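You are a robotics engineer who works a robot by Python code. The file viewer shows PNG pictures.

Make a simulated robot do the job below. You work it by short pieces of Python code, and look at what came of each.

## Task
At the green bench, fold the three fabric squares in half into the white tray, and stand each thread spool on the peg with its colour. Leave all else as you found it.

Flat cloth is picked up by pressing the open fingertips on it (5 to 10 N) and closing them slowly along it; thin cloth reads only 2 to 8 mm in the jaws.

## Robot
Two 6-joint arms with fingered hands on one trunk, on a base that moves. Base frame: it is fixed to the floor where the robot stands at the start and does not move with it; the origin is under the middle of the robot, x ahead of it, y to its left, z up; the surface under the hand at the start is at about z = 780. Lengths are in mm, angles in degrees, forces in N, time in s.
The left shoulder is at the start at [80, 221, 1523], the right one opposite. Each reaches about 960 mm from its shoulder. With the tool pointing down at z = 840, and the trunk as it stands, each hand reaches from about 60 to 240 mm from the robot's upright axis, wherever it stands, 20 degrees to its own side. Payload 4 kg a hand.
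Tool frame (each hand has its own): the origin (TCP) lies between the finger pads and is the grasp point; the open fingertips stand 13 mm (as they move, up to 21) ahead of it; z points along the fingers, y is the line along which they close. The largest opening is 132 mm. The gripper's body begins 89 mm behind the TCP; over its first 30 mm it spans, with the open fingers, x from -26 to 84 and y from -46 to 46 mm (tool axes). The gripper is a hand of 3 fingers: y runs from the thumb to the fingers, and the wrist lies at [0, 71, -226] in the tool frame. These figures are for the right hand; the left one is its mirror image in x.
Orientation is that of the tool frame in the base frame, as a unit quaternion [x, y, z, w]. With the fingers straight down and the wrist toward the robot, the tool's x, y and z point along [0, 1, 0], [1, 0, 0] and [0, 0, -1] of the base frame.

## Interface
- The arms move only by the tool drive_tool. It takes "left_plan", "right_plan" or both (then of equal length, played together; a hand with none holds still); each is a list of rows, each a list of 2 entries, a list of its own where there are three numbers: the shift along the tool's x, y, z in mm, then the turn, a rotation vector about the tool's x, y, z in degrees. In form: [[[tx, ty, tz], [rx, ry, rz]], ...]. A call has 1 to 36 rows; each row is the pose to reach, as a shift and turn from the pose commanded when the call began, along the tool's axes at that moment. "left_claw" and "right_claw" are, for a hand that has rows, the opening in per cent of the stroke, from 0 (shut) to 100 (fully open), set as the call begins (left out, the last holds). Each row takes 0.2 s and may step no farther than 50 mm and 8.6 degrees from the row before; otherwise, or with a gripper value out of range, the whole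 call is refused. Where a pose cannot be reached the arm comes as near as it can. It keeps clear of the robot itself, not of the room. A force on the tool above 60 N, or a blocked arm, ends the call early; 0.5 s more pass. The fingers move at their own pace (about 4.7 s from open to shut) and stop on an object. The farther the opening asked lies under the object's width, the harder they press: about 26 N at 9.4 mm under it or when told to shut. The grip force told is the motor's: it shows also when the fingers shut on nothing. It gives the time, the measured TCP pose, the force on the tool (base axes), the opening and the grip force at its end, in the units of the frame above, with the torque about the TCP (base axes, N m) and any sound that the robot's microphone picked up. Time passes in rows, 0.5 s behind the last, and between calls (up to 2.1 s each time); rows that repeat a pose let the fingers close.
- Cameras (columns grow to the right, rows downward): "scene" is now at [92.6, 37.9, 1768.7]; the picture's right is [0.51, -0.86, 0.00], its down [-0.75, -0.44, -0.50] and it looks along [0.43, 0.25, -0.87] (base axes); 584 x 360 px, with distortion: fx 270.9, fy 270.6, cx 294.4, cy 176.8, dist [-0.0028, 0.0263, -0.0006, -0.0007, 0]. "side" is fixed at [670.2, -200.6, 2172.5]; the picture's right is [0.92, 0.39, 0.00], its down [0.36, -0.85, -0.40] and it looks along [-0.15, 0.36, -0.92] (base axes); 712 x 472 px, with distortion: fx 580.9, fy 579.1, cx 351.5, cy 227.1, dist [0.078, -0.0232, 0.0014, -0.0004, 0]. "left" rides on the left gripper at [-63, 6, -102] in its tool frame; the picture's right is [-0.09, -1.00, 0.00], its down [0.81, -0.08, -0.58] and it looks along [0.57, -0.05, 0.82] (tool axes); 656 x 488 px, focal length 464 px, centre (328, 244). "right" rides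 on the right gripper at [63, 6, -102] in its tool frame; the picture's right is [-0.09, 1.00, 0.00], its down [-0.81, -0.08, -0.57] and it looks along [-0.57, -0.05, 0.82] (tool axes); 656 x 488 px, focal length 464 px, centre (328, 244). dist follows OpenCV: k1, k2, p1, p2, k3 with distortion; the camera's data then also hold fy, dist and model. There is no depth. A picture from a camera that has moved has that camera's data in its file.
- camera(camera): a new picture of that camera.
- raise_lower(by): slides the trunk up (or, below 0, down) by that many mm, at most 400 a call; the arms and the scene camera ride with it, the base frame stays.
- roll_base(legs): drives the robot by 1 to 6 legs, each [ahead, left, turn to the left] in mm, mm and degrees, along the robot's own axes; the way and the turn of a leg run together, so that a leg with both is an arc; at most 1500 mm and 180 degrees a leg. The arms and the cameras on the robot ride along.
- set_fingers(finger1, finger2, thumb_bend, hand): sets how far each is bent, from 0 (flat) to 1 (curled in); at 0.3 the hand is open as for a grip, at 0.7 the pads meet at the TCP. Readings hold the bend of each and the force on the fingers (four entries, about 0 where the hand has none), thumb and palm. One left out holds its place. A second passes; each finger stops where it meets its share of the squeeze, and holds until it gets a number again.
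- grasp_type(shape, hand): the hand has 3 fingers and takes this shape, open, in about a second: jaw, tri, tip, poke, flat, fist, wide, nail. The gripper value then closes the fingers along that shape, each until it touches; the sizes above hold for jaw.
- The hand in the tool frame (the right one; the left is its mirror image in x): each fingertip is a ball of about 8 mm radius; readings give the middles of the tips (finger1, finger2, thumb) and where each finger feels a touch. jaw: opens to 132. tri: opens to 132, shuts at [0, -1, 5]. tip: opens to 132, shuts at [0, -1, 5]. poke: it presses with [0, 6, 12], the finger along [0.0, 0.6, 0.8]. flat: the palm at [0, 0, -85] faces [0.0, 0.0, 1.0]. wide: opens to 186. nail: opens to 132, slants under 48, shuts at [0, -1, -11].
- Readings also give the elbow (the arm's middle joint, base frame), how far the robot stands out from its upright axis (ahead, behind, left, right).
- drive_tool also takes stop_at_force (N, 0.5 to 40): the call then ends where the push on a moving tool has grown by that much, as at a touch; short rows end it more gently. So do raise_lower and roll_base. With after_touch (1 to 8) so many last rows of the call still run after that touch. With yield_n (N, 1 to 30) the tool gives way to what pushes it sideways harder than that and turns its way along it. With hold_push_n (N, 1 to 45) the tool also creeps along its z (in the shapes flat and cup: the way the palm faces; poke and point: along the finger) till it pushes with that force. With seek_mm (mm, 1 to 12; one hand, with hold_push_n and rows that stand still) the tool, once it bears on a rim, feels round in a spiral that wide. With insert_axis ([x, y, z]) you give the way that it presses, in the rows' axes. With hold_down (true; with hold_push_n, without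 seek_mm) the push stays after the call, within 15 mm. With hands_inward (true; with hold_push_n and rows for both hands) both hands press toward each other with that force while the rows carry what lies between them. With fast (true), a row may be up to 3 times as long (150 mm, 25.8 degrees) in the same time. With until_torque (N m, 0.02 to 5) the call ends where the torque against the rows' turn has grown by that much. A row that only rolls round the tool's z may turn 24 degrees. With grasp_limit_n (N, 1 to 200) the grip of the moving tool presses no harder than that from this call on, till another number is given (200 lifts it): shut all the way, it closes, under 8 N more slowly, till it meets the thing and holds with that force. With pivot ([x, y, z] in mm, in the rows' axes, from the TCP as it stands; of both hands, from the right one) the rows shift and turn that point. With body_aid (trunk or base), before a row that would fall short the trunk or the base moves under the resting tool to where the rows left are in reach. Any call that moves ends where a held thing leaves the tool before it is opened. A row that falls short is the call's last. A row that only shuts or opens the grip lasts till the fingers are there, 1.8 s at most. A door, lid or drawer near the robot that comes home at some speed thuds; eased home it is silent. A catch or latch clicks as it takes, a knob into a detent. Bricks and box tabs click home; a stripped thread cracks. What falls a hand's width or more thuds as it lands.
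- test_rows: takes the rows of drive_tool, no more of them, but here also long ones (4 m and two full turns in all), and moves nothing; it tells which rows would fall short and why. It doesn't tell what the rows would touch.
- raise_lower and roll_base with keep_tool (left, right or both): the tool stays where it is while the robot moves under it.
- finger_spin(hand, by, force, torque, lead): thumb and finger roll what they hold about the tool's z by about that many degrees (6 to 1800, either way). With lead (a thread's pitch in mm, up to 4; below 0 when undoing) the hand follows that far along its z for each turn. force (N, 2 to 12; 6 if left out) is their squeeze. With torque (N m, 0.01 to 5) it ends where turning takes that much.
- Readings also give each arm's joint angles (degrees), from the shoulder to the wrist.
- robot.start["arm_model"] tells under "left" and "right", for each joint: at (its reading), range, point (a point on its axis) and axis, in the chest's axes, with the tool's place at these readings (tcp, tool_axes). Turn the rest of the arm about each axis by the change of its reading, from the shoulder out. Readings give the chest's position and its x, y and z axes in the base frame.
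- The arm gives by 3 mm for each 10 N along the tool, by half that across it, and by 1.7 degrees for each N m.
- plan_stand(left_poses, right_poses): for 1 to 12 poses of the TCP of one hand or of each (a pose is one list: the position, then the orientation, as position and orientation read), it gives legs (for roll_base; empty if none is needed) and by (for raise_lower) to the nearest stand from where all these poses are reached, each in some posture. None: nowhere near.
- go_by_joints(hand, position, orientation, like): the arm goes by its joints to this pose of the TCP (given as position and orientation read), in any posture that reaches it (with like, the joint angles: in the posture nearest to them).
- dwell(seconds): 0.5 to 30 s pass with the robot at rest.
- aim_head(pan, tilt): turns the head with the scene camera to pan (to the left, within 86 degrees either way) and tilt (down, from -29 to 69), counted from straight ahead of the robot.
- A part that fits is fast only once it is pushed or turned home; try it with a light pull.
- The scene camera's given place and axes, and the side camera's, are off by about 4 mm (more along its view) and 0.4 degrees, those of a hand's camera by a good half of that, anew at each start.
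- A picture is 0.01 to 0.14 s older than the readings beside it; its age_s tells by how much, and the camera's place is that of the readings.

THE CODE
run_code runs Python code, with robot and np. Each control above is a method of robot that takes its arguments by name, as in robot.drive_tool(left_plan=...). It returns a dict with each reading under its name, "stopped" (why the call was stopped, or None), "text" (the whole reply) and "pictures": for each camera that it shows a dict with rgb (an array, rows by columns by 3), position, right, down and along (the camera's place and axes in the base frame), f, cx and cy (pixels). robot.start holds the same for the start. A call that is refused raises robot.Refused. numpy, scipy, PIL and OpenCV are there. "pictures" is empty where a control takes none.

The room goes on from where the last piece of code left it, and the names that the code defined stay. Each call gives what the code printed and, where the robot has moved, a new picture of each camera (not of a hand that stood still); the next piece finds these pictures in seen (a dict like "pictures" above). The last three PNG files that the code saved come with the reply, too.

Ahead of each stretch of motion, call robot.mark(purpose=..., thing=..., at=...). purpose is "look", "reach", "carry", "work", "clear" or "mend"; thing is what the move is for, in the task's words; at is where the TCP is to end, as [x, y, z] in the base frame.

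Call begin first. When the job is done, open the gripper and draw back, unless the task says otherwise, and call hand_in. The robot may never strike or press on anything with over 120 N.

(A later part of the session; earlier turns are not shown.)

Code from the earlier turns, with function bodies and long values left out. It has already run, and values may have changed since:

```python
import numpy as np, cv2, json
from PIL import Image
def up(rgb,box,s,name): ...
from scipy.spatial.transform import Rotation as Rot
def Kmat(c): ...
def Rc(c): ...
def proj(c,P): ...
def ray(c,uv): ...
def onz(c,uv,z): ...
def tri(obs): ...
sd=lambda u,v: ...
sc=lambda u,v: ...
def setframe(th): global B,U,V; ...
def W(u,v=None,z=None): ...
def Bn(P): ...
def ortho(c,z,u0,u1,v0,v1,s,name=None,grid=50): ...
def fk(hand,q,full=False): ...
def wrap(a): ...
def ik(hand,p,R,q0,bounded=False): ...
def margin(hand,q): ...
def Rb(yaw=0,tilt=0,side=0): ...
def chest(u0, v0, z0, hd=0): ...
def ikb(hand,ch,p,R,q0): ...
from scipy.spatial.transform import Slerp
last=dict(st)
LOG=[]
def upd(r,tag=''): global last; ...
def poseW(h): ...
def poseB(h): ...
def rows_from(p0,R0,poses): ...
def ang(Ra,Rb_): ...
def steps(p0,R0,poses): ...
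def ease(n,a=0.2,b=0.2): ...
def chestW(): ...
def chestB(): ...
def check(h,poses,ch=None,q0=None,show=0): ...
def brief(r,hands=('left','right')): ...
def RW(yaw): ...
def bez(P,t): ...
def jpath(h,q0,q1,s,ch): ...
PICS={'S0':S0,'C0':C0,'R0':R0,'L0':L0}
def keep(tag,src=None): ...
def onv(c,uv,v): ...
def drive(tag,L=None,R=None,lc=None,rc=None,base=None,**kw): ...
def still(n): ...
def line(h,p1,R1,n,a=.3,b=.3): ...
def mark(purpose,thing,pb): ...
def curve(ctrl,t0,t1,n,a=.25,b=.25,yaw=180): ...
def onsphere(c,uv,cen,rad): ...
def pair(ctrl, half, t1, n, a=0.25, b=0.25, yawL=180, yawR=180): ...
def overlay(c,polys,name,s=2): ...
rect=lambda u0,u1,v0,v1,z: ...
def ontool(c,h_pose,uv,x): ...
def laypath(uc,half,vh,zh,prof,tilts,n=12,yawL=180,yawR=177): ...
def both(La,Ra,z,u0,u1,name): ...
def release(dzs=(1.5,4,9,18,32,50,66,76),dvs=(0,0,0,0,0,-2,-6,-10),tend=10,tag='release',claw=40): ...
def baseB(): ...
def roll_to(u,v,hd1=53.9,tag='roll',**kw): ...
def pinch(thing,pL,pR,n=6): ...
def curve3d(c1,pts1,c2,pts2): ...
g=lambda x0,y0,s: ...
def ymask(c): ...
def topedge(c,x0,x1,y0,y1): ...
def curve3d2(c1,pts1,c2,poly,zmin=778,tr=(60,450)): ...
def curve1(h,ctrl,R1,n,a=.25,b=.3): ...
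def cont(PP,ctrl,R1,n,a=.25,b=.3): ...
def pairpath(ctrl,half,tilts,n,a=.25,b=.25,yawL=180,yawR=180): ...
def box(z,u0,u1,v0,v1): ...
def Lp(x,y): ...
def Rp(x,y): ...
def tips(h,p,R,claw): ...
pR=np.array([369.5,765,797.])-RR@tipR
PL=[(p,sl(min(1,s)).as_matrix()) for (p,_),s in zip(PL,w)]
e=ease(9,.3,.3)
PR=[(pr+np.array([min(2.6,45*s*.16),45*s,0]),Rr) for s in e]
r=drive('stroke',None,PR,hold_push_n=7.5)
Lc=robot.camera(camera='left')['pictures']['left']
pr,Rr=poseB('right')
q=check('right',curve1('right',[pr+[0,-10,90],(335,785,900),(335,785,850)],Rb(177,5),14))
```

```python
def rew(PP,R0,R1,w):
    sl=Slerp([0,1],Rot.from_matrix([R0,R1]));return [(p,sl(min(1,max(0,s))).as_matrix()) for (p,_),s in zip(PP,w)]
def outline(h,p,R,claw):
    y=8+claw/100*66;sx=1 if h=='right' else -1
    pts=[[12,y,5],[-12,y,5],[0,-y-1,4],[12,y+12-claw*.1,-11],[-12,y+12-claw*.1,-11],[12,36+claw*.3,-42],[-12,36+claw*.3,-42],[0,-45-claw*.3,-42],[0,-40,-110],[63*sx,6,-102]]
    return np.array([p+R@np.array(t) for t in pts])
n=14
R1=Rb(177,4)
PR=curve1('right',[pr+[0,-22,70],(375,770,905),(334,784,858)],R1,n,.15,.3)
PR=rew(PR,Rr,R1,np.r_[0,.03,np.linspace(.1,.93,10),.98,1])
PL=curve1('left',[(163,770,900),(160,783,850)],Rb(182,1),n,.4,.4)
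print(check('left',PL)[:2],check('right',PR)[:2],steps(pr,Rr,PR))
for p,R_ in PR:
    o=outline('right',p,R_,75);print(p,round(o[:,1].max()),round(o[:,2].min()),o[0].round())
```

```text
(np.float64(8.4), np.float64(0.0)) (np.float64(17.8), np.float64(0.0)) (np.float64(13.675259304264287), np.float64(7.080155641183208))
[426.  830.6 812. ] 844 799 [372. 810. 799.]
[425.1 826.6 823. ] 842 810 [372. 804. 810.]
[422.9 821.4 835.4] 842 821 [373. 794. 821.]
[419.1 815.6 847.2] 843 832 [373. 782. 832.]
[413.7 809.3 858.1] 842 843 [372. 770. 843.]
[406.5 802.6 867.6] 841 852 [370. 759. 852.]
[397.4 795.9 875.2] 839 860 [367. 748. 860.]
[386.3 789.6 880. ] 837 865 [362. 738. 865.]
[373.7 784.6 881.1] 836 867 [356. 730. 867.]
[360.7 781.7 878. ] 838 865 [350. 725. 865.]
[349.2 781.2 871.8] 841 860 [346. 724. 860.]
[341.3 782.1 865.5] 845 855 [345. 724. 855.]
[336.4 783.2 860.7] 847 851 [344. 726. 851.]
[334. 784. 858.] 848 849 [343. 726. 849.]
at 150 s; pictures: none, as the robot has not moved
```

```python
mark('mend','yellow fabric square',PR[-1][0])
r=drive('hover',PL,PR,rc=28);brief(r)
Lc=robot.camera(camera='left')['pictures']['left'];Rc_=robot.camera(camera='right')['pictures']['right']
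ortho(Rc_,790,240,400,720,860,6,'a.png',grid=10)
```

```text
stopped: None t 152.8 base [275.5, -90.6, 54.2] chest z 1403.5
left [160.1 783.6 849.4] z [  -0.    2. -100.] yaw -178.0 F [ 0.6 -0.3  0.1] w 52.2 grip 0.1 q [-12.0, 26.3, 0.0, 68.5, -11.0, -54.8, -163.2]
right [333.8 784.1 857.3] z [   0.    7. -100.] yaw 176.8 F [ 0.2 -0.1 -0.3] w 37.2 grip 0.1 q [-17.3, 26.7, 0.0, 68.6, -17.6, -54.4, -154.2]
at 153 s; pictures: scene, right, left, side, a.png
```

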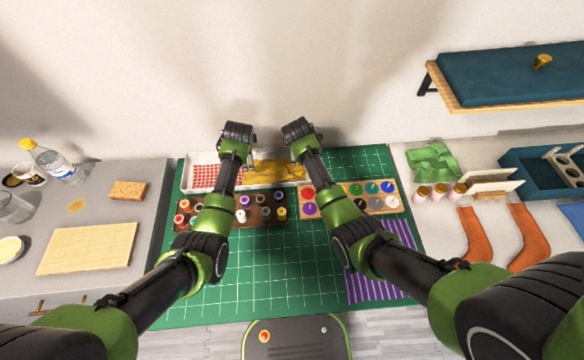

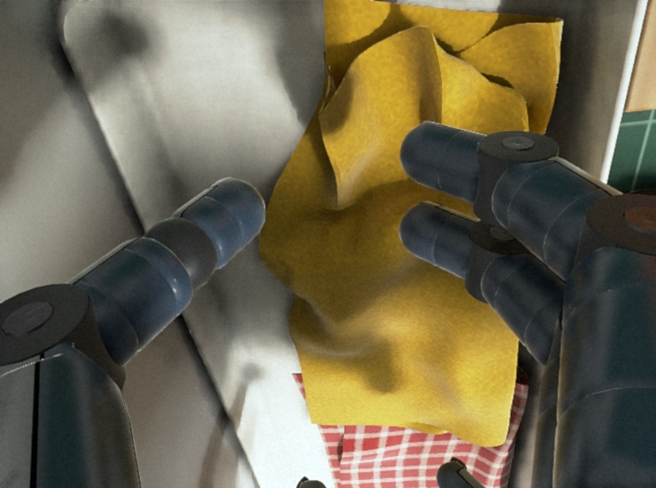

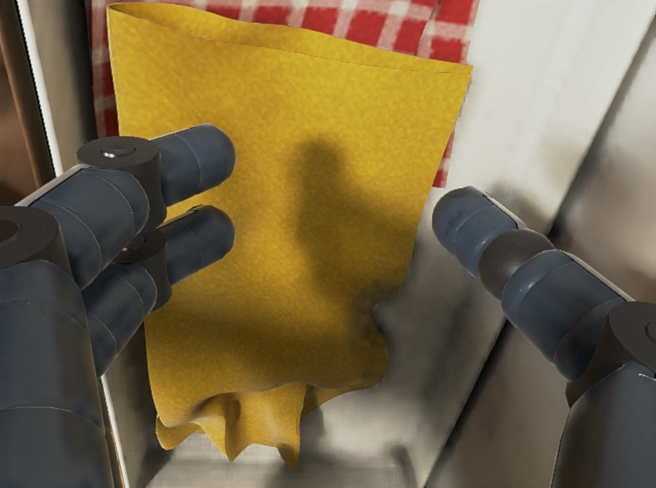

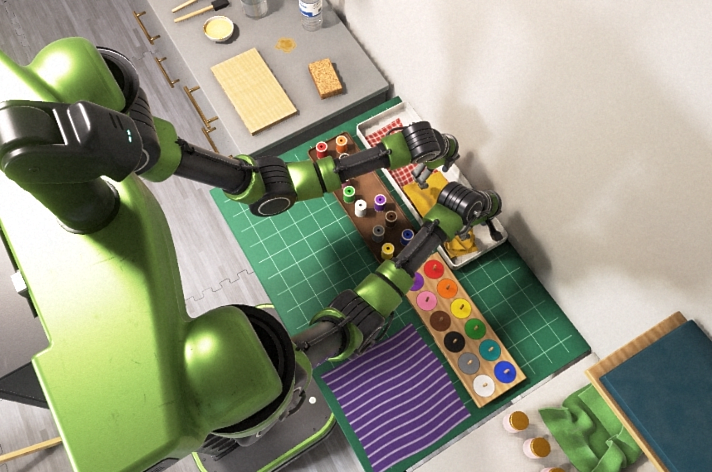

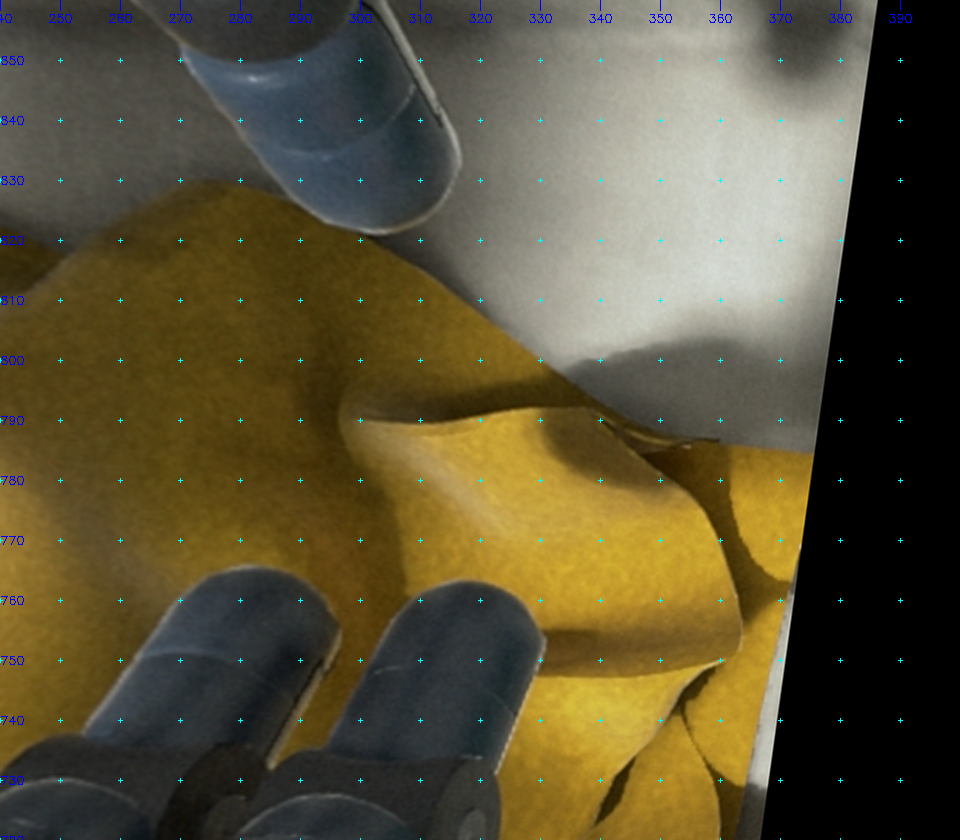

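```python
PL=line('left',(159,783,801.5),Rb(182,-.3),6,.2,.5);PR=line('right',(334,789,802),Rb(177,2),6,.2,.5)
mark('mend','yellow fabric square',PR[-1][0])
r=drive('down',PL,PR);brief(r)
if not r['stopped']:
    r=upd(robot.drive_tool(left_plan=still(4),hold_push_n=6),'press');brief(r,('left',));print(r['left_finger forces'],r.get('left_touch'))
    if r['left_force'][2]>3:
        r=upd(robot.drive_tool(left_plan=still(3),right_plan=still(3),left_claw=0,right_claw=0),'pinch');brief(r)
        print(r['left_fingertips'],r['right_fingertips'],r['left_finger forces'],r['right_finger forces'])
```

```text
stopped: None t 154.4 base [275.5, -90.6, 54.2] chest z 1403.5
left [158.7 782.7 801.8] z [  -0.   -0. -100.] yaw -178.0 F [ 0.6 -0.3  0.4] w 52.2 grip 0.1 q [-11.7, 28.1, 0.0, 58.0, -11.8, -47.6, -161.7]
right [333.6 789.5 801.8] z [  -1.    4. -100.] yaw 176.8 F [-0.2 -0.3 -0.2] w 37.2 grip 0.0 q [-16.7, 30.0, 0.0, 54.4, -18.7, -45.1, -151.1]
stopped: None t 155.9 base [275.5, -90.6, 54.2] chest z 1403.4
left [158.8 783.4 800.1] z [  -0.   -0. -100.] yaw -178.1 F [ 0.2 -1.1  5.6] w 53.1 grip 0.0 q [-11.7, 28.6, 0.0, 56.9, -11.7, -47.0, -161.7]
[0.0, 0.0, 0.0, 0.0, 0.1, 0.0] None
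stopped: None t 159.4 base [275.5, -90.6, 54.2] chest z 1403.4
left [159.  784.  800.3] z [  -0.    0. -100.] yaw -178.0 F [0.8 0.3 5.4] w 0.0 grip 25.9 q [-11.7, 28.3, 0.0, 57.3, -12.0, -46.8, -161.4]
right [333.7 789.  802.1] z [  -1.    4. -100.] yaw 176.8 F [ 0.  -0.2  0. ] w 0.0 grip 26.1 q [-16.7, 29.9, 0.0, 54.4, -18.7, -45.0, -151.1]
[[-12.3, 4.8, 5.6], [11.8, 5.2, 4.6], [0.0, -12.1, 4.1]] [[11.9, 3.3, 5.2], [-12.4, 3.8, 5.0], [0.4, -7.7, 3.5]] [0.0, 0.0, 0.0, 0.1, 0.1, 0.1] [0.1, 0.1, 0.0, 0.1, 0.0, 0.1]
at 159 s; pictures: scene, right, left, side
```

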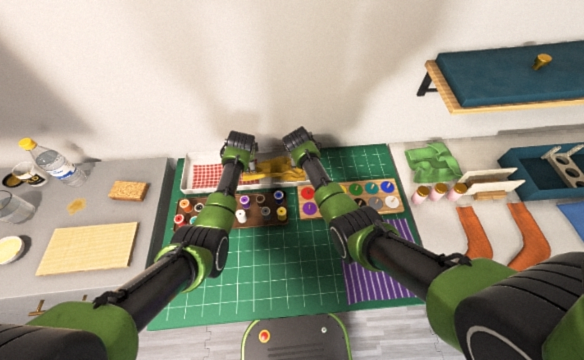

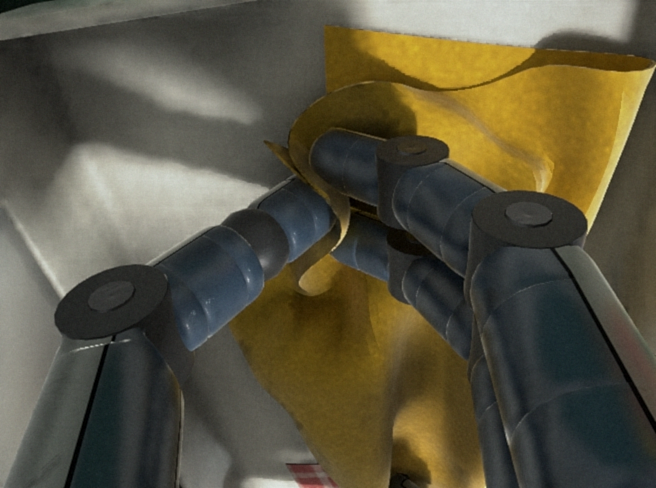

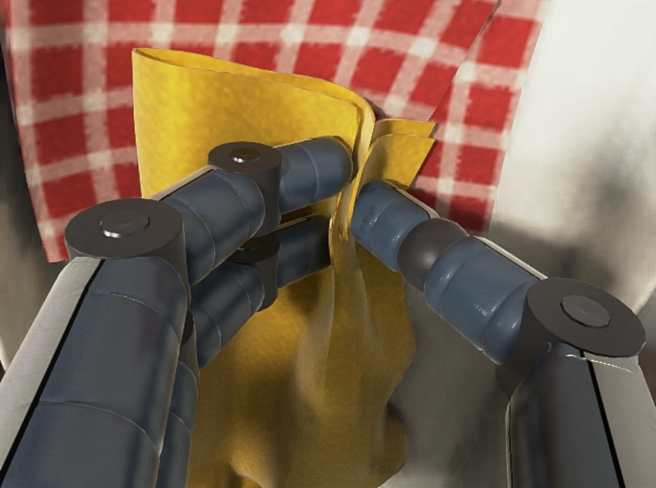

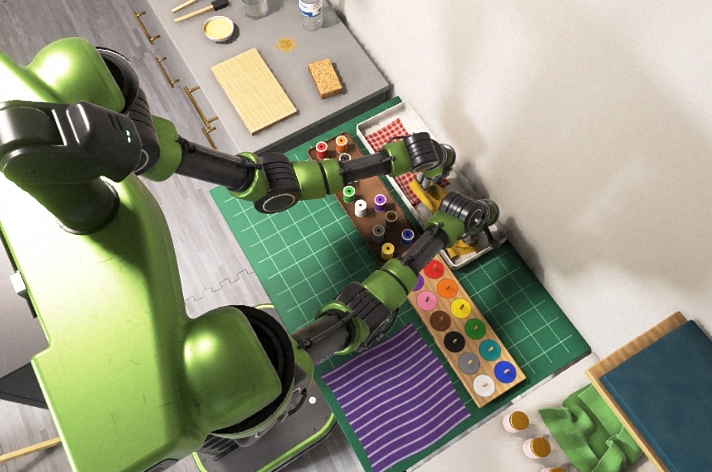

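```python
keep('44')
L=seen['left'];R=seen['right']
up(L['rgb'],(260,40,500,300),4,'a.png');up(R['rgb'],(220,10,656,330),3,'b.png')
for t,r_ in LOG:
    if t in('press','pinch'): print(t,r_['clock'],r_.get('left_finger forces'),r_.get('right_finger forces'),r_['left_force'][2],r_['right_force'][2])
ortho(L,788,90,260,690,860,5,'c.png',grid=25)
```

```text
press 17.3 [0.1, 0.0, 0.0, 0.1, 0.0, 0.1] [0.1, 0.0, 0.0, 0.0, 0.1, 0.1] 8.9 8.9
pinch 20.1 [0.0, 0.0, 0.0, 0.0, 0.0, 0.1] [0.0, 0.0, 0.1, 0.1, 0.0, 0.0] 3.0 0.9
press 49.3 [0.0, 0.0, 0.0, 0.1, 0.0, 0.0] [0.0, 0.0, 0.0, 0.1, 0.0, 0.0] 9.3 8.5
pinch 52.1 [0.0, 0.0, 0.0, 0.1, 0.1, 0.1] [0.0, 0.0, 0.0, 0.0, 0.1, 0.0] 0.8 4.5
press 89.3 [0.1, 0.1, 0.0, 0.0, 0.1, 0.0] [0.1, 0.1, 0.1, 0.0, 1.4, 0.0] -0.6 8.9
pinch 93.5 [0.0, 0.0, 0.0, 0.0, 0.0, 0.0] [0.0, 0.0, 0.0, 0.1, 0.1, 0.0] -0.8 7.9
press 107.8 [0.0, 0.0, 0.0, 0.1, 0.0, 0.1] [0.0, 0.0, 0.1, 0.0, 0.0, 0.1] 0.7 9.4
pinch 110.1 [0.0, 0.0, 0.0, 0.0, 0.0, 0.0] [0.0, 0.1, 0.0, 0.0, 0.1, 0.1] 0.7 6.9
press 139.8 [0.0, 0.1, 0.0, 0.0, 0.0, 0.1] [3.8, 0.1, 0.0, 0.1, 0.1, 0.0] 0.5 4.2
press 147.2 [0.1, 0.1, 0.0, 0.0, 0.0, 0.0] [5.2, 0.0, 0.0, 0.0, 0.0, 0.1] -0.7 5.3
press 155.9 [0.0, 0.0, 0.0, 0.0, 0.1, 0.0] [0.0, 0.1, 0.1, 0.1, 0.1, 0.0] 5.6 0.0
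pinch 159.4 [0.0, 0.0, 0.0, 0.1, 0.1, 0.1] [0.1, 0.1, 0.0, 0.1, 0.0, 0.1] 5.4 0.0
at 159 s; pictures: a.png, b.png, c.png
```

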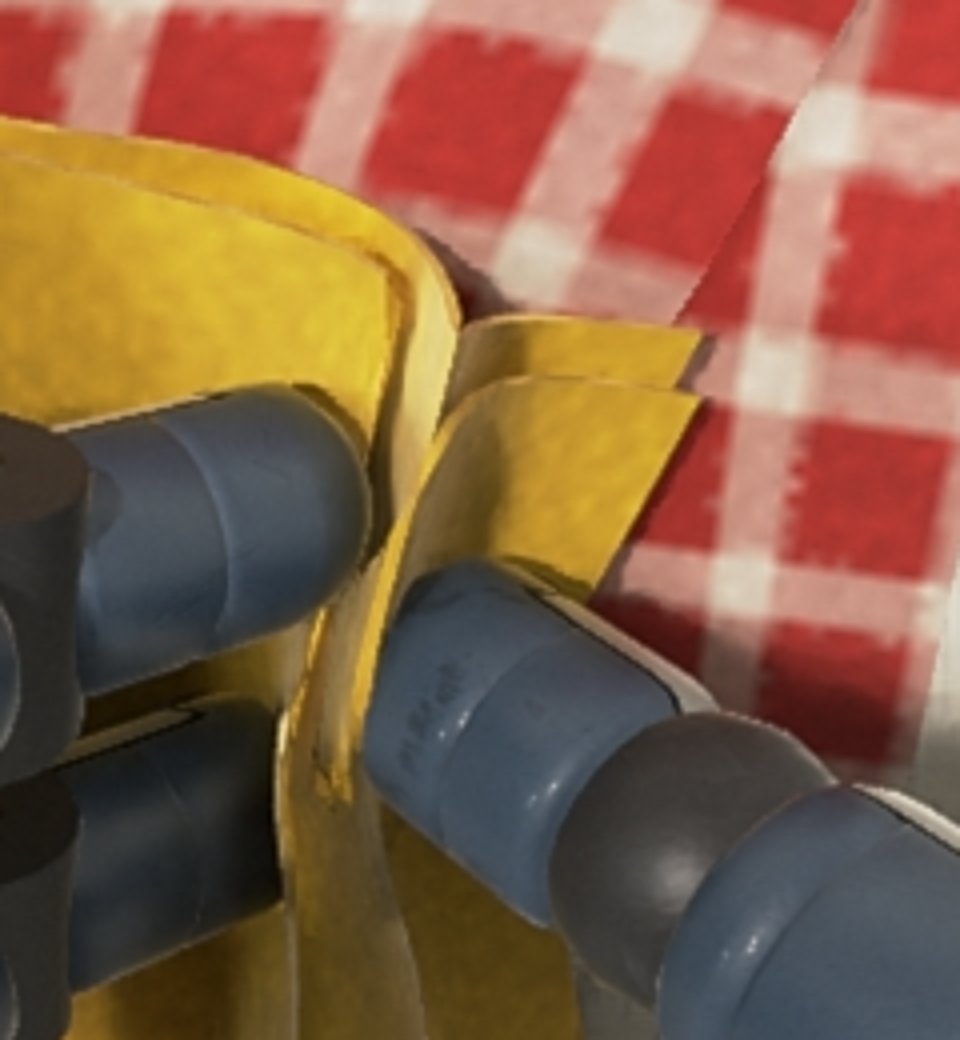

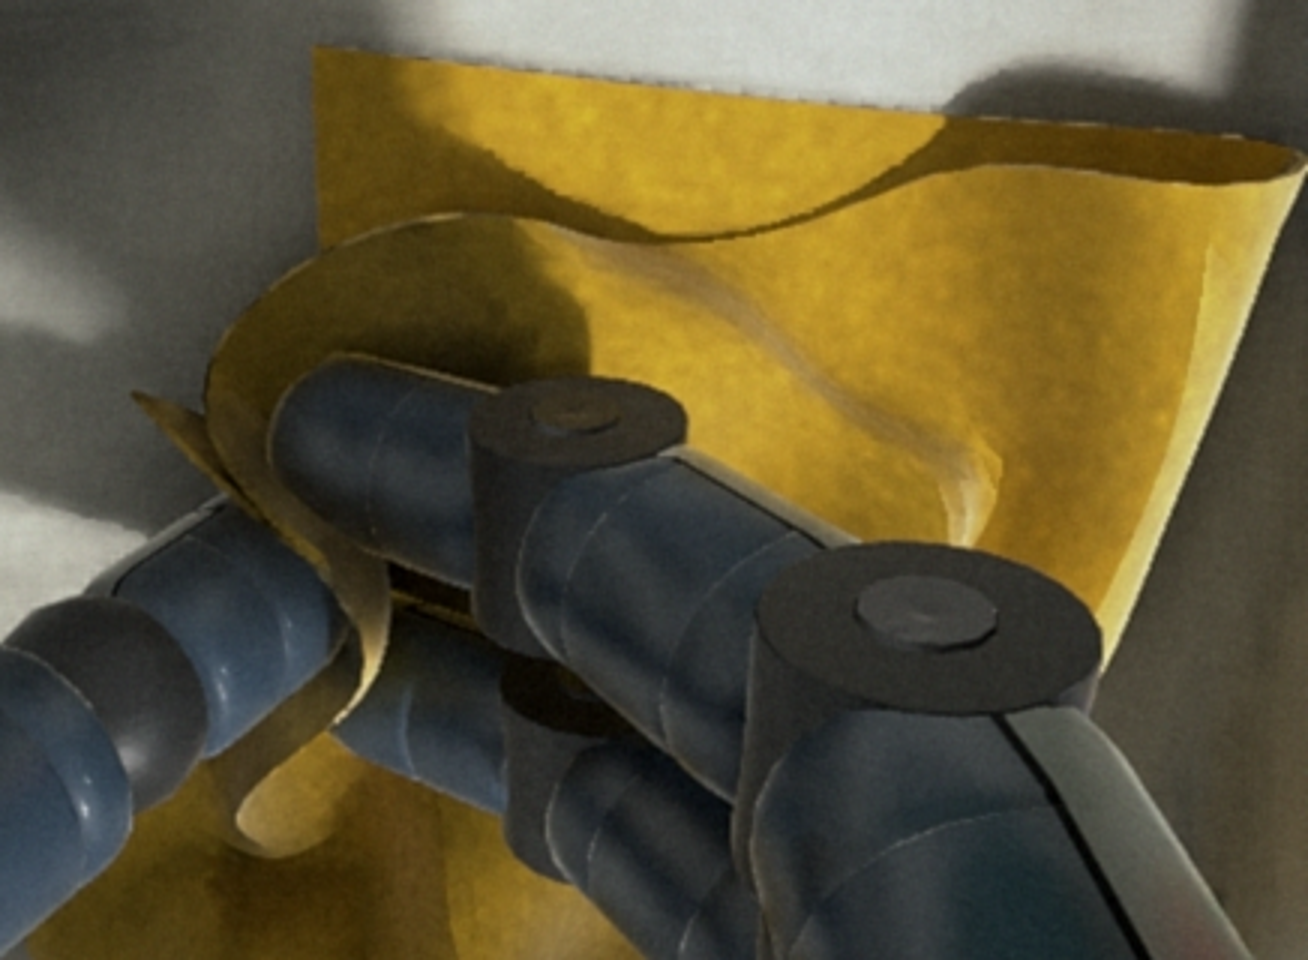

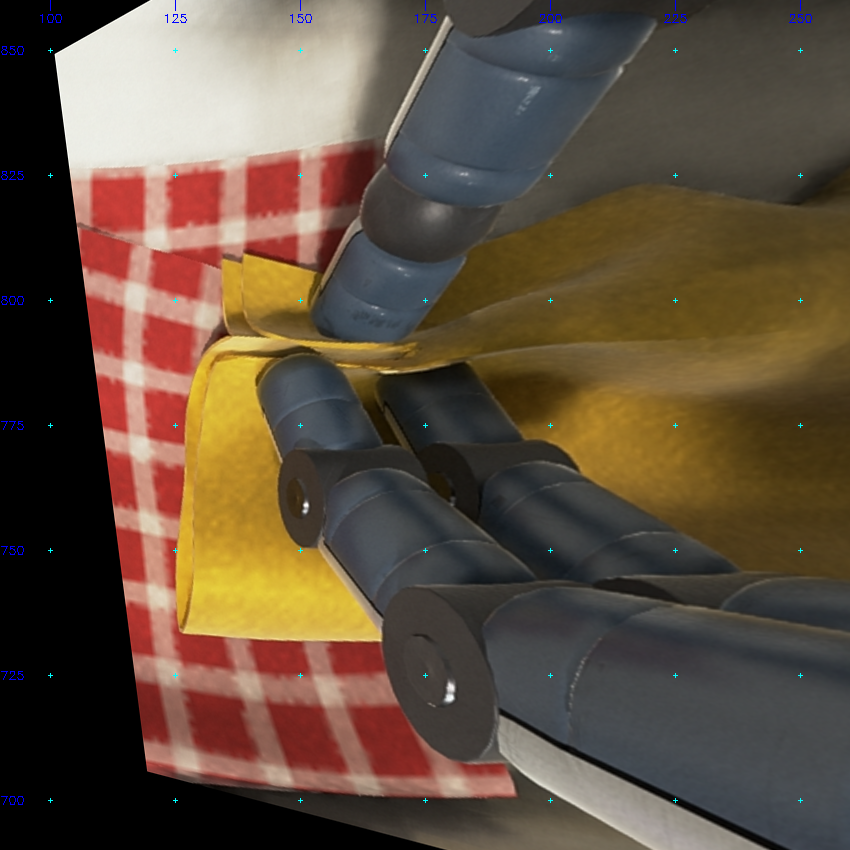

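```python
pl,Rl=poseB('left');pr,Rr=poseB('right')
R1=Rb(177,17,8);tip=np.array([11.9,3.3,5.2])
p1=np.array([355,767,797.5])-R1@tip
print(p1,[ (p1+R1@np.array(t)).round(1) for t in last['right_fingertips']])
n=10
PR=curve1('right',[pr+[3,-6,8],p1+[-2,4,5],p1],R1,n-2,.3,.4);PR+=[PR[-1]]*2
print(check('right',PR+[(p1+[3,43,-4],R1)])[:2],steps(pr,Rr,PR))
mark('mend','yellow fabric square',p1)
r=upd(robot.drive_tool(left_plan=still(n),left_claw=41,right_plan=rows_from(pr,Rr,PR)),'spread');brief(r)
if not r['stopped']:
    r=upd(robot.drive_tool(right_plan=still(4),hold_push_n=6),'press');brief(r,('right',));print(r['right_finger forces'],r.get('right_touch'))
```

```text
[344.3 769.2 805.2] [array([355. , 767. , 797.5]), array([331. , 767.7, 801.3]), array([344.9, 777.6, 804. ])]
(np.float64(21.5), np.float64(0.0)) (np.float64(4.221431705252253), np.float64(2.753324095103523))
stopped: None t 162.4 base [275.5, -90.6, 54.2] chest z 1403.4
left [158.9 784.1 800.7] z [  -0.   -0. -100.] yaw -178.0 F [ 0.5 -0.5  1.1] w 54.9 grip 0.1 q [-11.7, 28.4, 0.0, 57.3, -11.9, -46.9, -161.5]
right [344.4 768.9 805.7] z [-13.  29. -95.] yaw 174.6 F [-0.8  0.7  0.3] w 0.0 grip 25.9 q [-15.2, 15.4, 0.0, 72.5, -19.6, -32.9, -146.0]
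stopped: None t 163.4 base [275.5, -90.6, 54.2] chest z 1403.4
right [343.6 770.5 803.4] z [-13.  29. -95.] yaw 174.6 F [-0.3 -1.2  4.4] w 0.0 grip 26.3 q [-15.2, 15.8, 0.0, 71.4, -20.1, -32.3, -145.5]
[0.0, 0.0, 0.0, 0.0, 0.1, 0.0] None
at 163 s; pictures: scene, right, left, side
```

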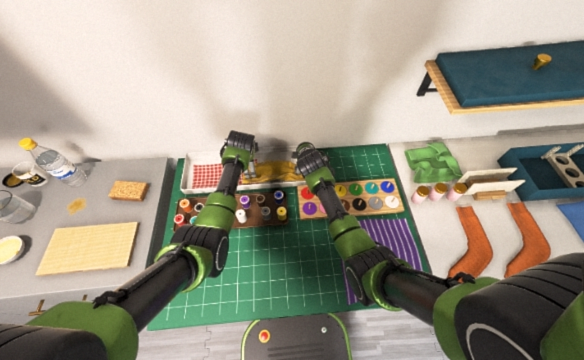

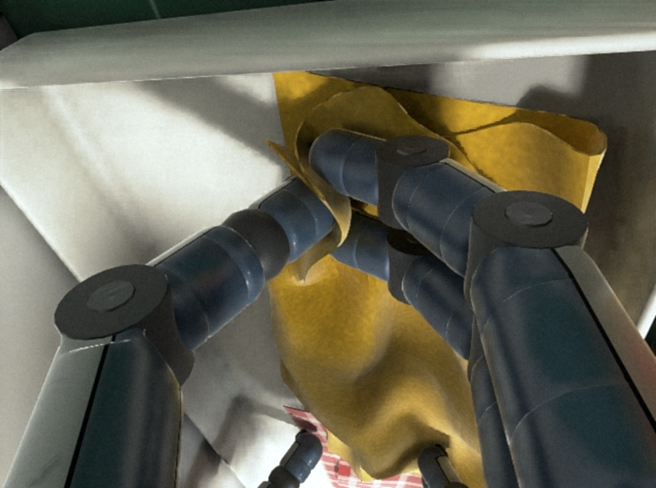

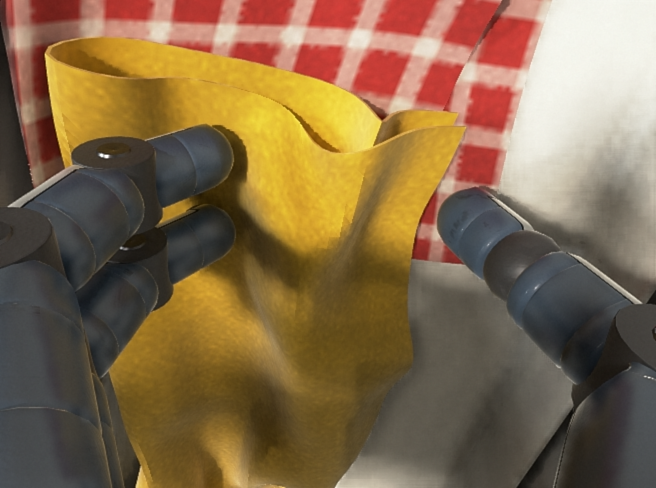

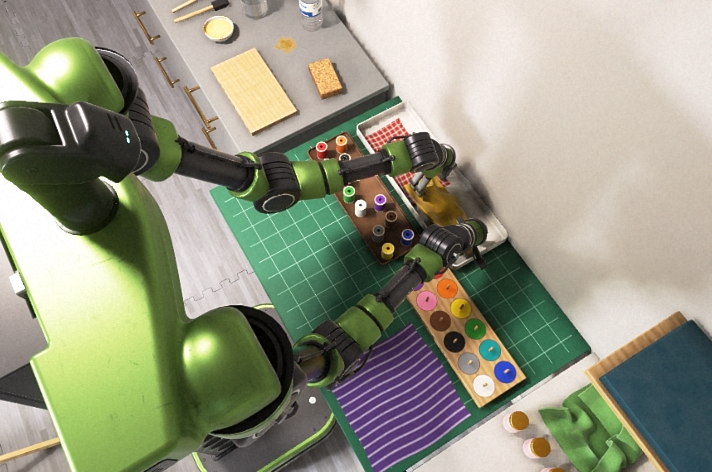

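```python
keep('45')
pr,Rr=poseB('right')
PR=[(pr+np.array([3*s,43*s,0]),Rr) for s in ease(9,.3,.3)]
mark('mend','yellow fabric square',PR[-1][0])
r=drive('stroke',None,PR,hold_push_n=6);brief(r,('right',));print(r['right_finger forces'],r.get('right_touch'))
Lc=robot.camera(camera='left')['pictures']['left'];PICS['L46']=Lc
Image.fromarray(Lc['rgb']).save('a.png')
```

```text
stopped: None t 165.9 base [275.5, -90.6, 54.2] chest z 1403.4
right [346.6 812.5 803.7] z [-13.  29. -95.] yaw 174.6 F [-1.5 -1.3  2.2] w 0.0 grip 26.0 q [-13.6, 23.1, 0.0, 60.7, -19.6, -28.7, -146.2]
[0.0, 0.0, 0.0, 0.0, 0.1, 0.1] None
at 166 s; pictures: scene, right, side, a.png
```

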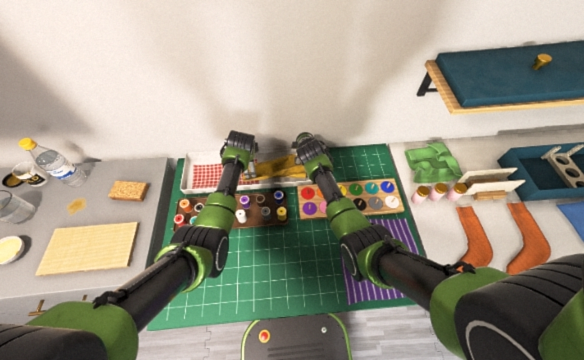

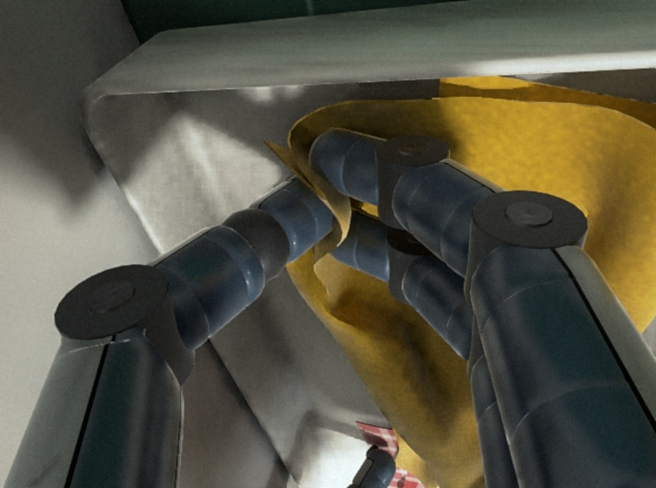

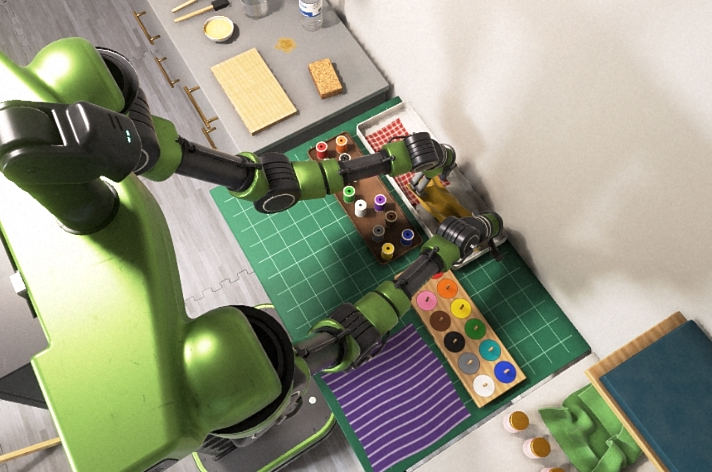

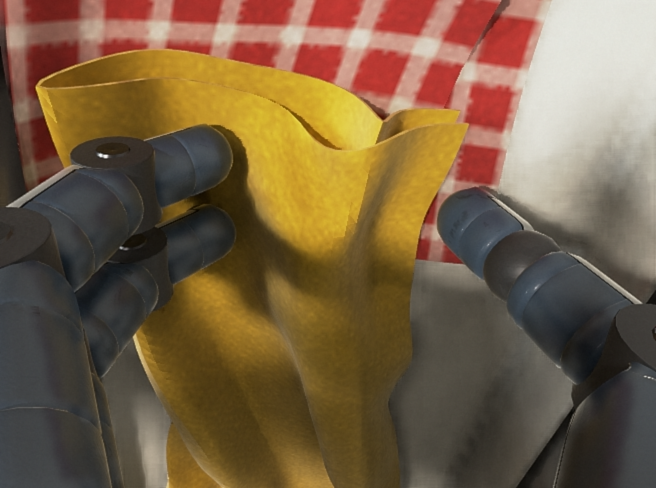

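```python
pr,Rr=poseB('right')
R1=Rb(177,17,4)
PR=curve1('right',[pr+[-8,-8,14],(322,780,816),(321,758,806.5)],R1,8,.25,.35)
print(check('right',PR)[:2])
mark('mend','yellow fabric square',PR[-1][0])
r=drive('park',None,PR);brief(r,('right',))
if not r['stopped']:
    p0,R0=poseB('right')
    PR=[(p0+[0,0,dz],R0) for dz in(0,0,1,4,10,18,26,30)]
    r=drive('open',None,PR,rc=22);brief(r,('right',))
Lc=robot.camera(camera='left')['pictures']['left'];PICS['L47']=Lc
Rc_=robot.camera(camera='right')['pictures']['right']
ortho(Rc_,787,240,400,690,850,6,'a.png',grid=10)
```

```text
(np.float64(26.6), np.float64(0.0))
stopped: None t 167.8 base [275.5, -90.6, 54.2] chest z 1403.4
right [321.9 758.4 806.1] z [ -7.  29. -96.] yaw 175.7 F [-0.3  0.4  0. ] w 0.0 grip 25.9 q [-19.6, 15.6, 0.0, 72.5, -28.5, -36.3, -139.5]
stopped: None t 170.8 base [275.5, -90.6, 54.2] chest z 1403.4
right [321.4 758.2 835.9] z [ -7.  29. -96.] yaw 175.7 F [-0.7  0.2 -0.7] w 29.4 grip 0.0 q [-19.7, 15.0, 0.0, 78.2, -25.6, -41.0, -143.2]
at 171 s; pictures: scene, right, side, a.png
```

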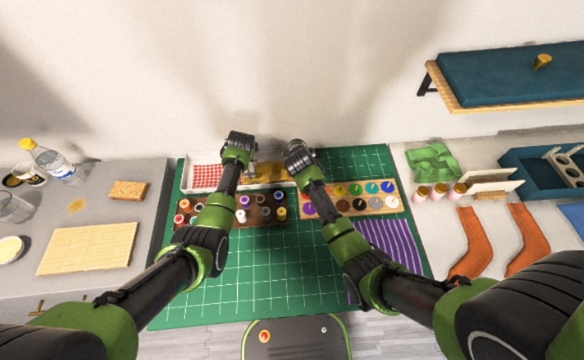

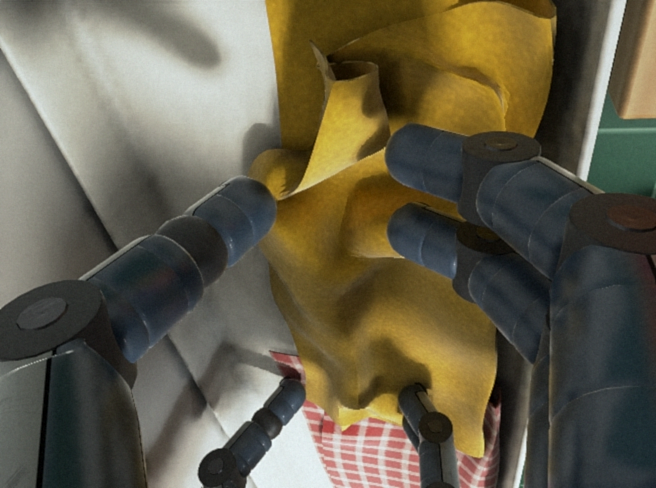

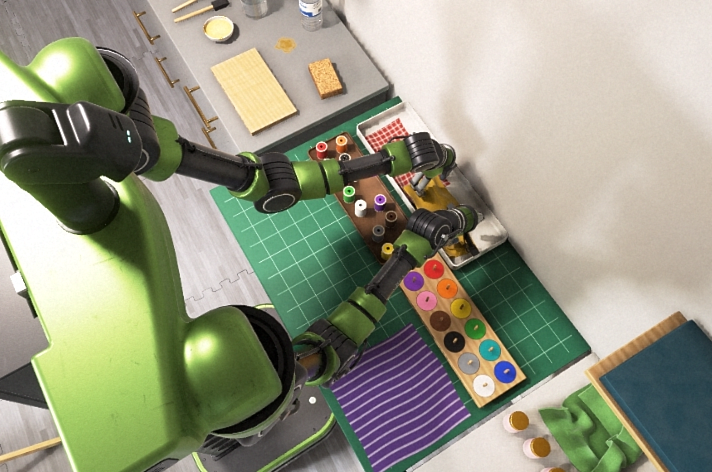

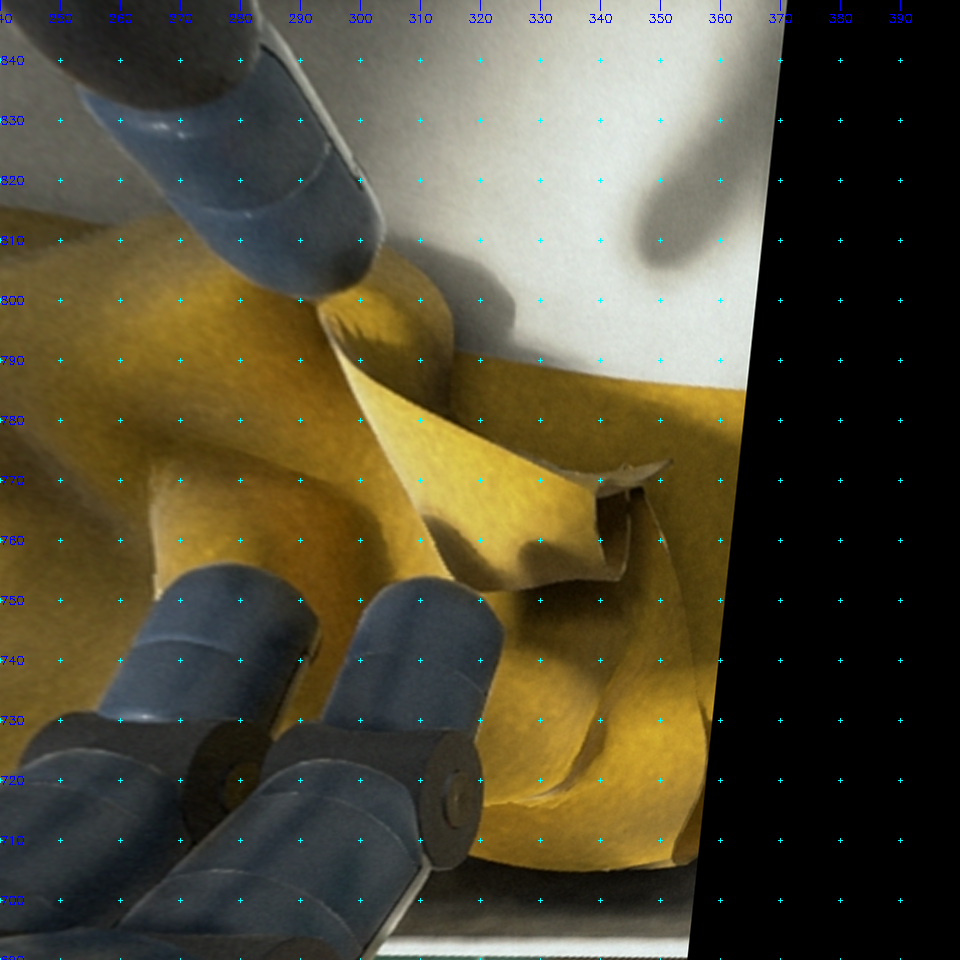

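```python
keep('47')
pr,Rr=poseB('right')
R1=Rb(155,15,5);tip=np.array([12,5.0,5.2])
p1=np.array([359,773,797.5])-R1@tip
print(p1,[(p1+R1@np.array(t)).round(1) for t in([12,5,5.2],[-12,5,5.2],[0,-8,4])])
PR=curve1('right',[p1+[-8,-2,38],p1+[0,0,25],p1],R1,9,.3,.4)
print(check('right',PR+[(p1+[3,43,-4],R1)])[:2],steps(pr,Rr,PR))
mark('mend','yellow fabric square',p1)
r=drive('down',None,PR,rc=0);brief(r,('right',))
if not r['stopped']:
    r=upd(robot.drive_tool(right_plan=still(4),hold_push_n=5),'press');brief(r,('right',));print(r['right_finger forces'],r.get('right_touch'))
    pr,Rr=poseB('right');print([(pr+Rr@np.array(t)).round(1) for t in r['right_fingertips']])
```

```text
[350.9 780.9 805.7] [array([359. , 773. , 797.5]), array([337.6, 782.8, 802. ]), array([354.1, 789. , 803.5])]
(np.float64(30.2), np.float64(0.0)) (np.float64(8.950846997539927), np.float64(3.3216828444355886))
stopped: None t 173.1 base [275.5, -90.6, 54.2] chest z 1403.5
right [350.8 781.  806.2] z [ -9.  26. -96.] yaw 153.4 F [-0.3  0.1  0.3] w 0.0 grip 26.2 q [-17.5, 20.6, 0.0, 66.5, -37.5, -46.0, -116.1]
stopped: None t 174.4 base [275.5, -90.6, 54.2] chest z 1403.5
right [350.4 783.2 799.4] z [ -9.  26. -96.] yaw 153.4 F [-0.1 -0.6  1.2] w 0.0 grip 26.7 q [-17.4, 21.2, 0.0, 64.4, -38.4, -44.8, -114.9]
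[0.0, 0.1, 0.0, 0.0, 0.0, 0.1] None
[array([361.6, 781.1, 793.8]), array([338.1, 789. , 797.8]), array([349.9, 782.8, 796.9])]
at 175 s; pictures: scene, right, side
```

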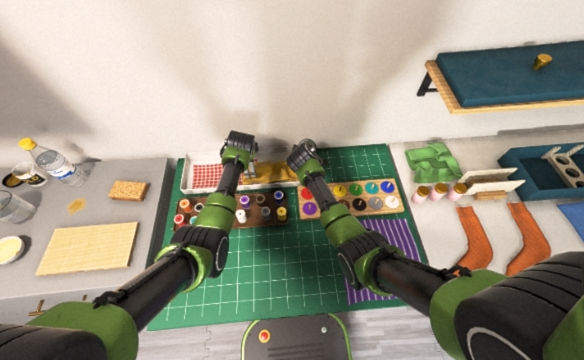

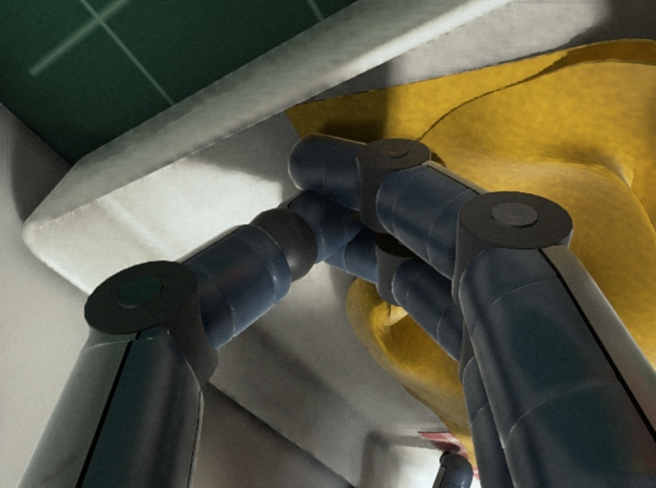

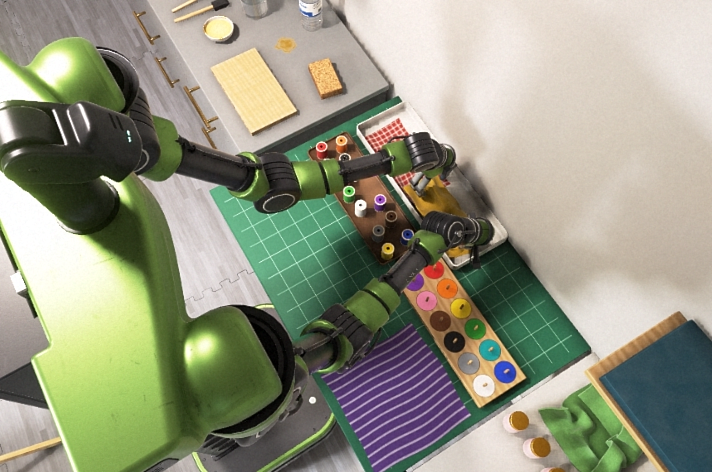

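```python
pr,Rr=poseB('right');print(last['right_fingertips'])
PR=[(pr+d,Rr) for d in([0,-1,3],[-1,-6,4],[-2,-10,2],[-2,-10.5,.3])]
r=drive('shift',None,PR)
r=upd(robot.drive_tool(right_plan=still(4),hold_push_n=5.5),'press');brief(r,('right',));print(r['right_finger forces'],r.get('right_touch'))
pr,Rr=poseB('right');print([(pr+Rr@np.array(t)).round(1) for t in r['right_fingertips']])
```

```text
[[12.0, -1.9, 3.8], [-13.0, 0.7, 4.2], [0.2, 1.1, 2.3]]
stopped: None t 178.7 base [275.5, -90.6, 54.2] chest z 1403.5
right [347.7 773.1 798.2] z [ -9.  26. -96.] yaw 153.4 F [-0.4 -2.9  5.2] w 0.0 grip 26.0 q [-18.1, 19.8, 0.0, 66.2, -38.7, -45.6, -114.5]
[0.1, 0.0, 0.1, 0.0, 0.0, 0.1] None
[array([359.4, 771.8, 793.1]), array([335.4, 778.8, 796.5]), array([347.2, 772.6, 795.7])]
at 179 s; pictures: scene, right, side
```

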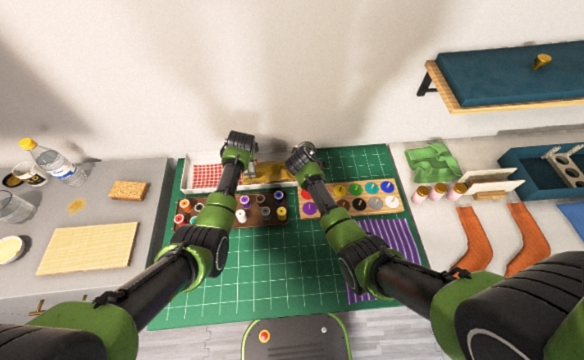

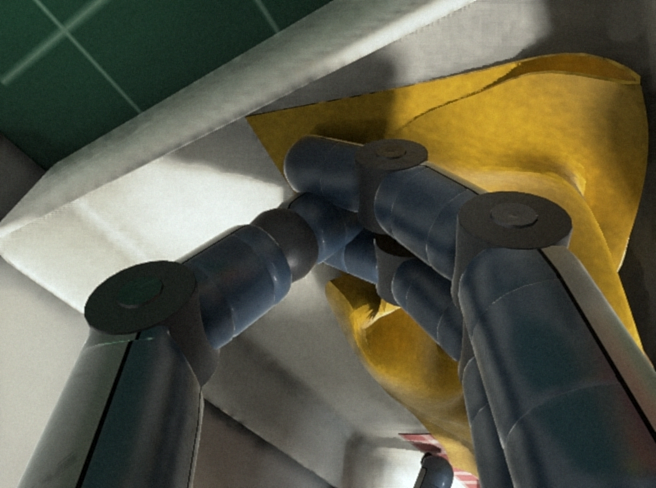

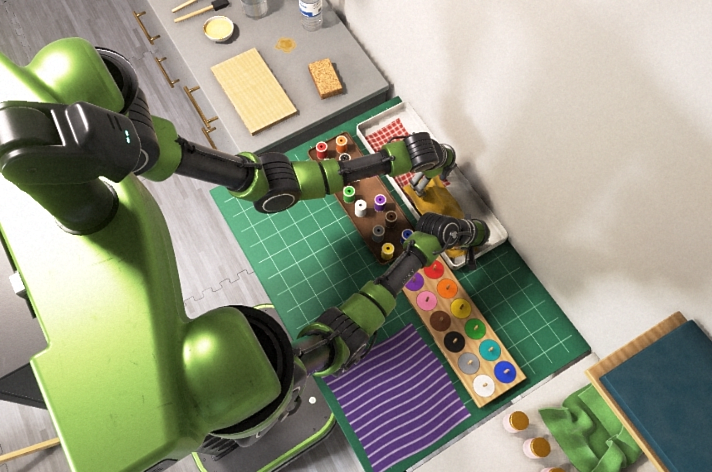

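```python
pr,Rr=poseB('right')
PR=[(pr+np.array([2*s,42*s,0]),Rr) for s in ease(9,.3,.3)]
mark('mend','yellow fabric square',PR[-1][0])
r=drive('stroke',None,PR,hold_push_n=5.5);brief(r,('right',));print(r['right_finger forces'],r.get('right_touch'))
```

```text
stopped: None t 181.4 base [275.5, -90.6, 54.2] chest z 1403.5
right [350.4 816.  797.9] z [ -9.  26. -96.] yaw 153.4 F [ 0.7 -1.7  5.9] w 0.0 grip 2.7 q [-16.4, 27.8, 0.0, 53.8, -40.6, -41.1, -112.2]
[0.0, 0.1, 0.0, 0.0, 0.1, 0.1] None
at 182 s; pictures: scene, right, side
```

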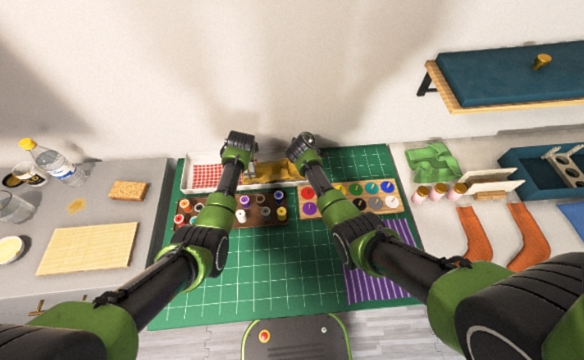

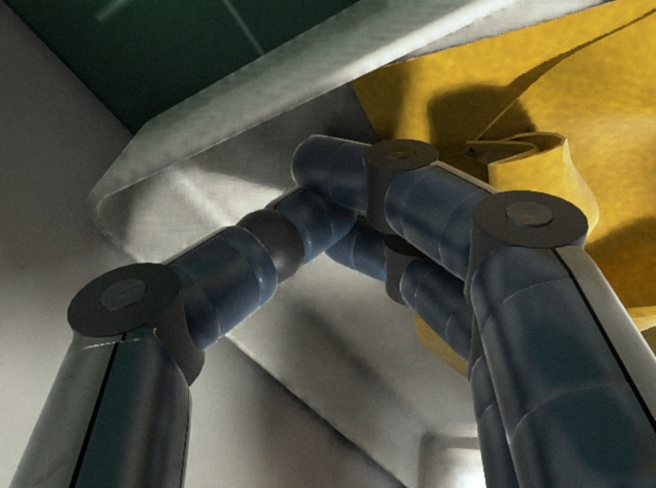

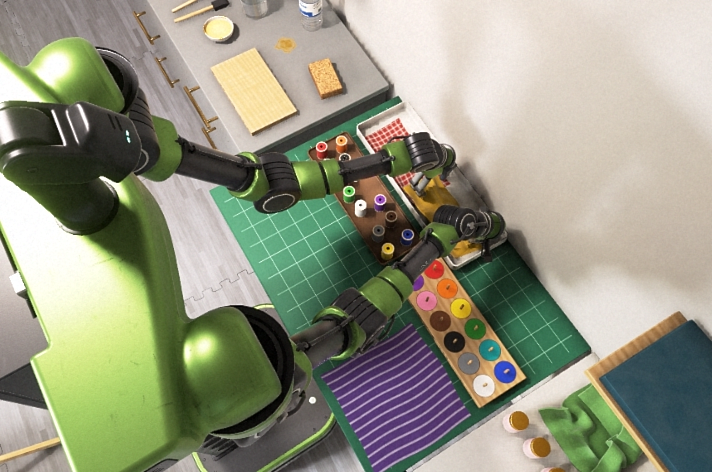

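```python
keep('48')
R=seen['right']
ortho(R,785,280,400,720,860,6,'a.png',grid=10)
print(last['right_fingertips'])
```

```text
[[12.3, -0.8, 3.0], [-12.1, 4.8, 4.4], [-0.3, -1.7, 3.0]]
at 182 s; pictures: a.png
```

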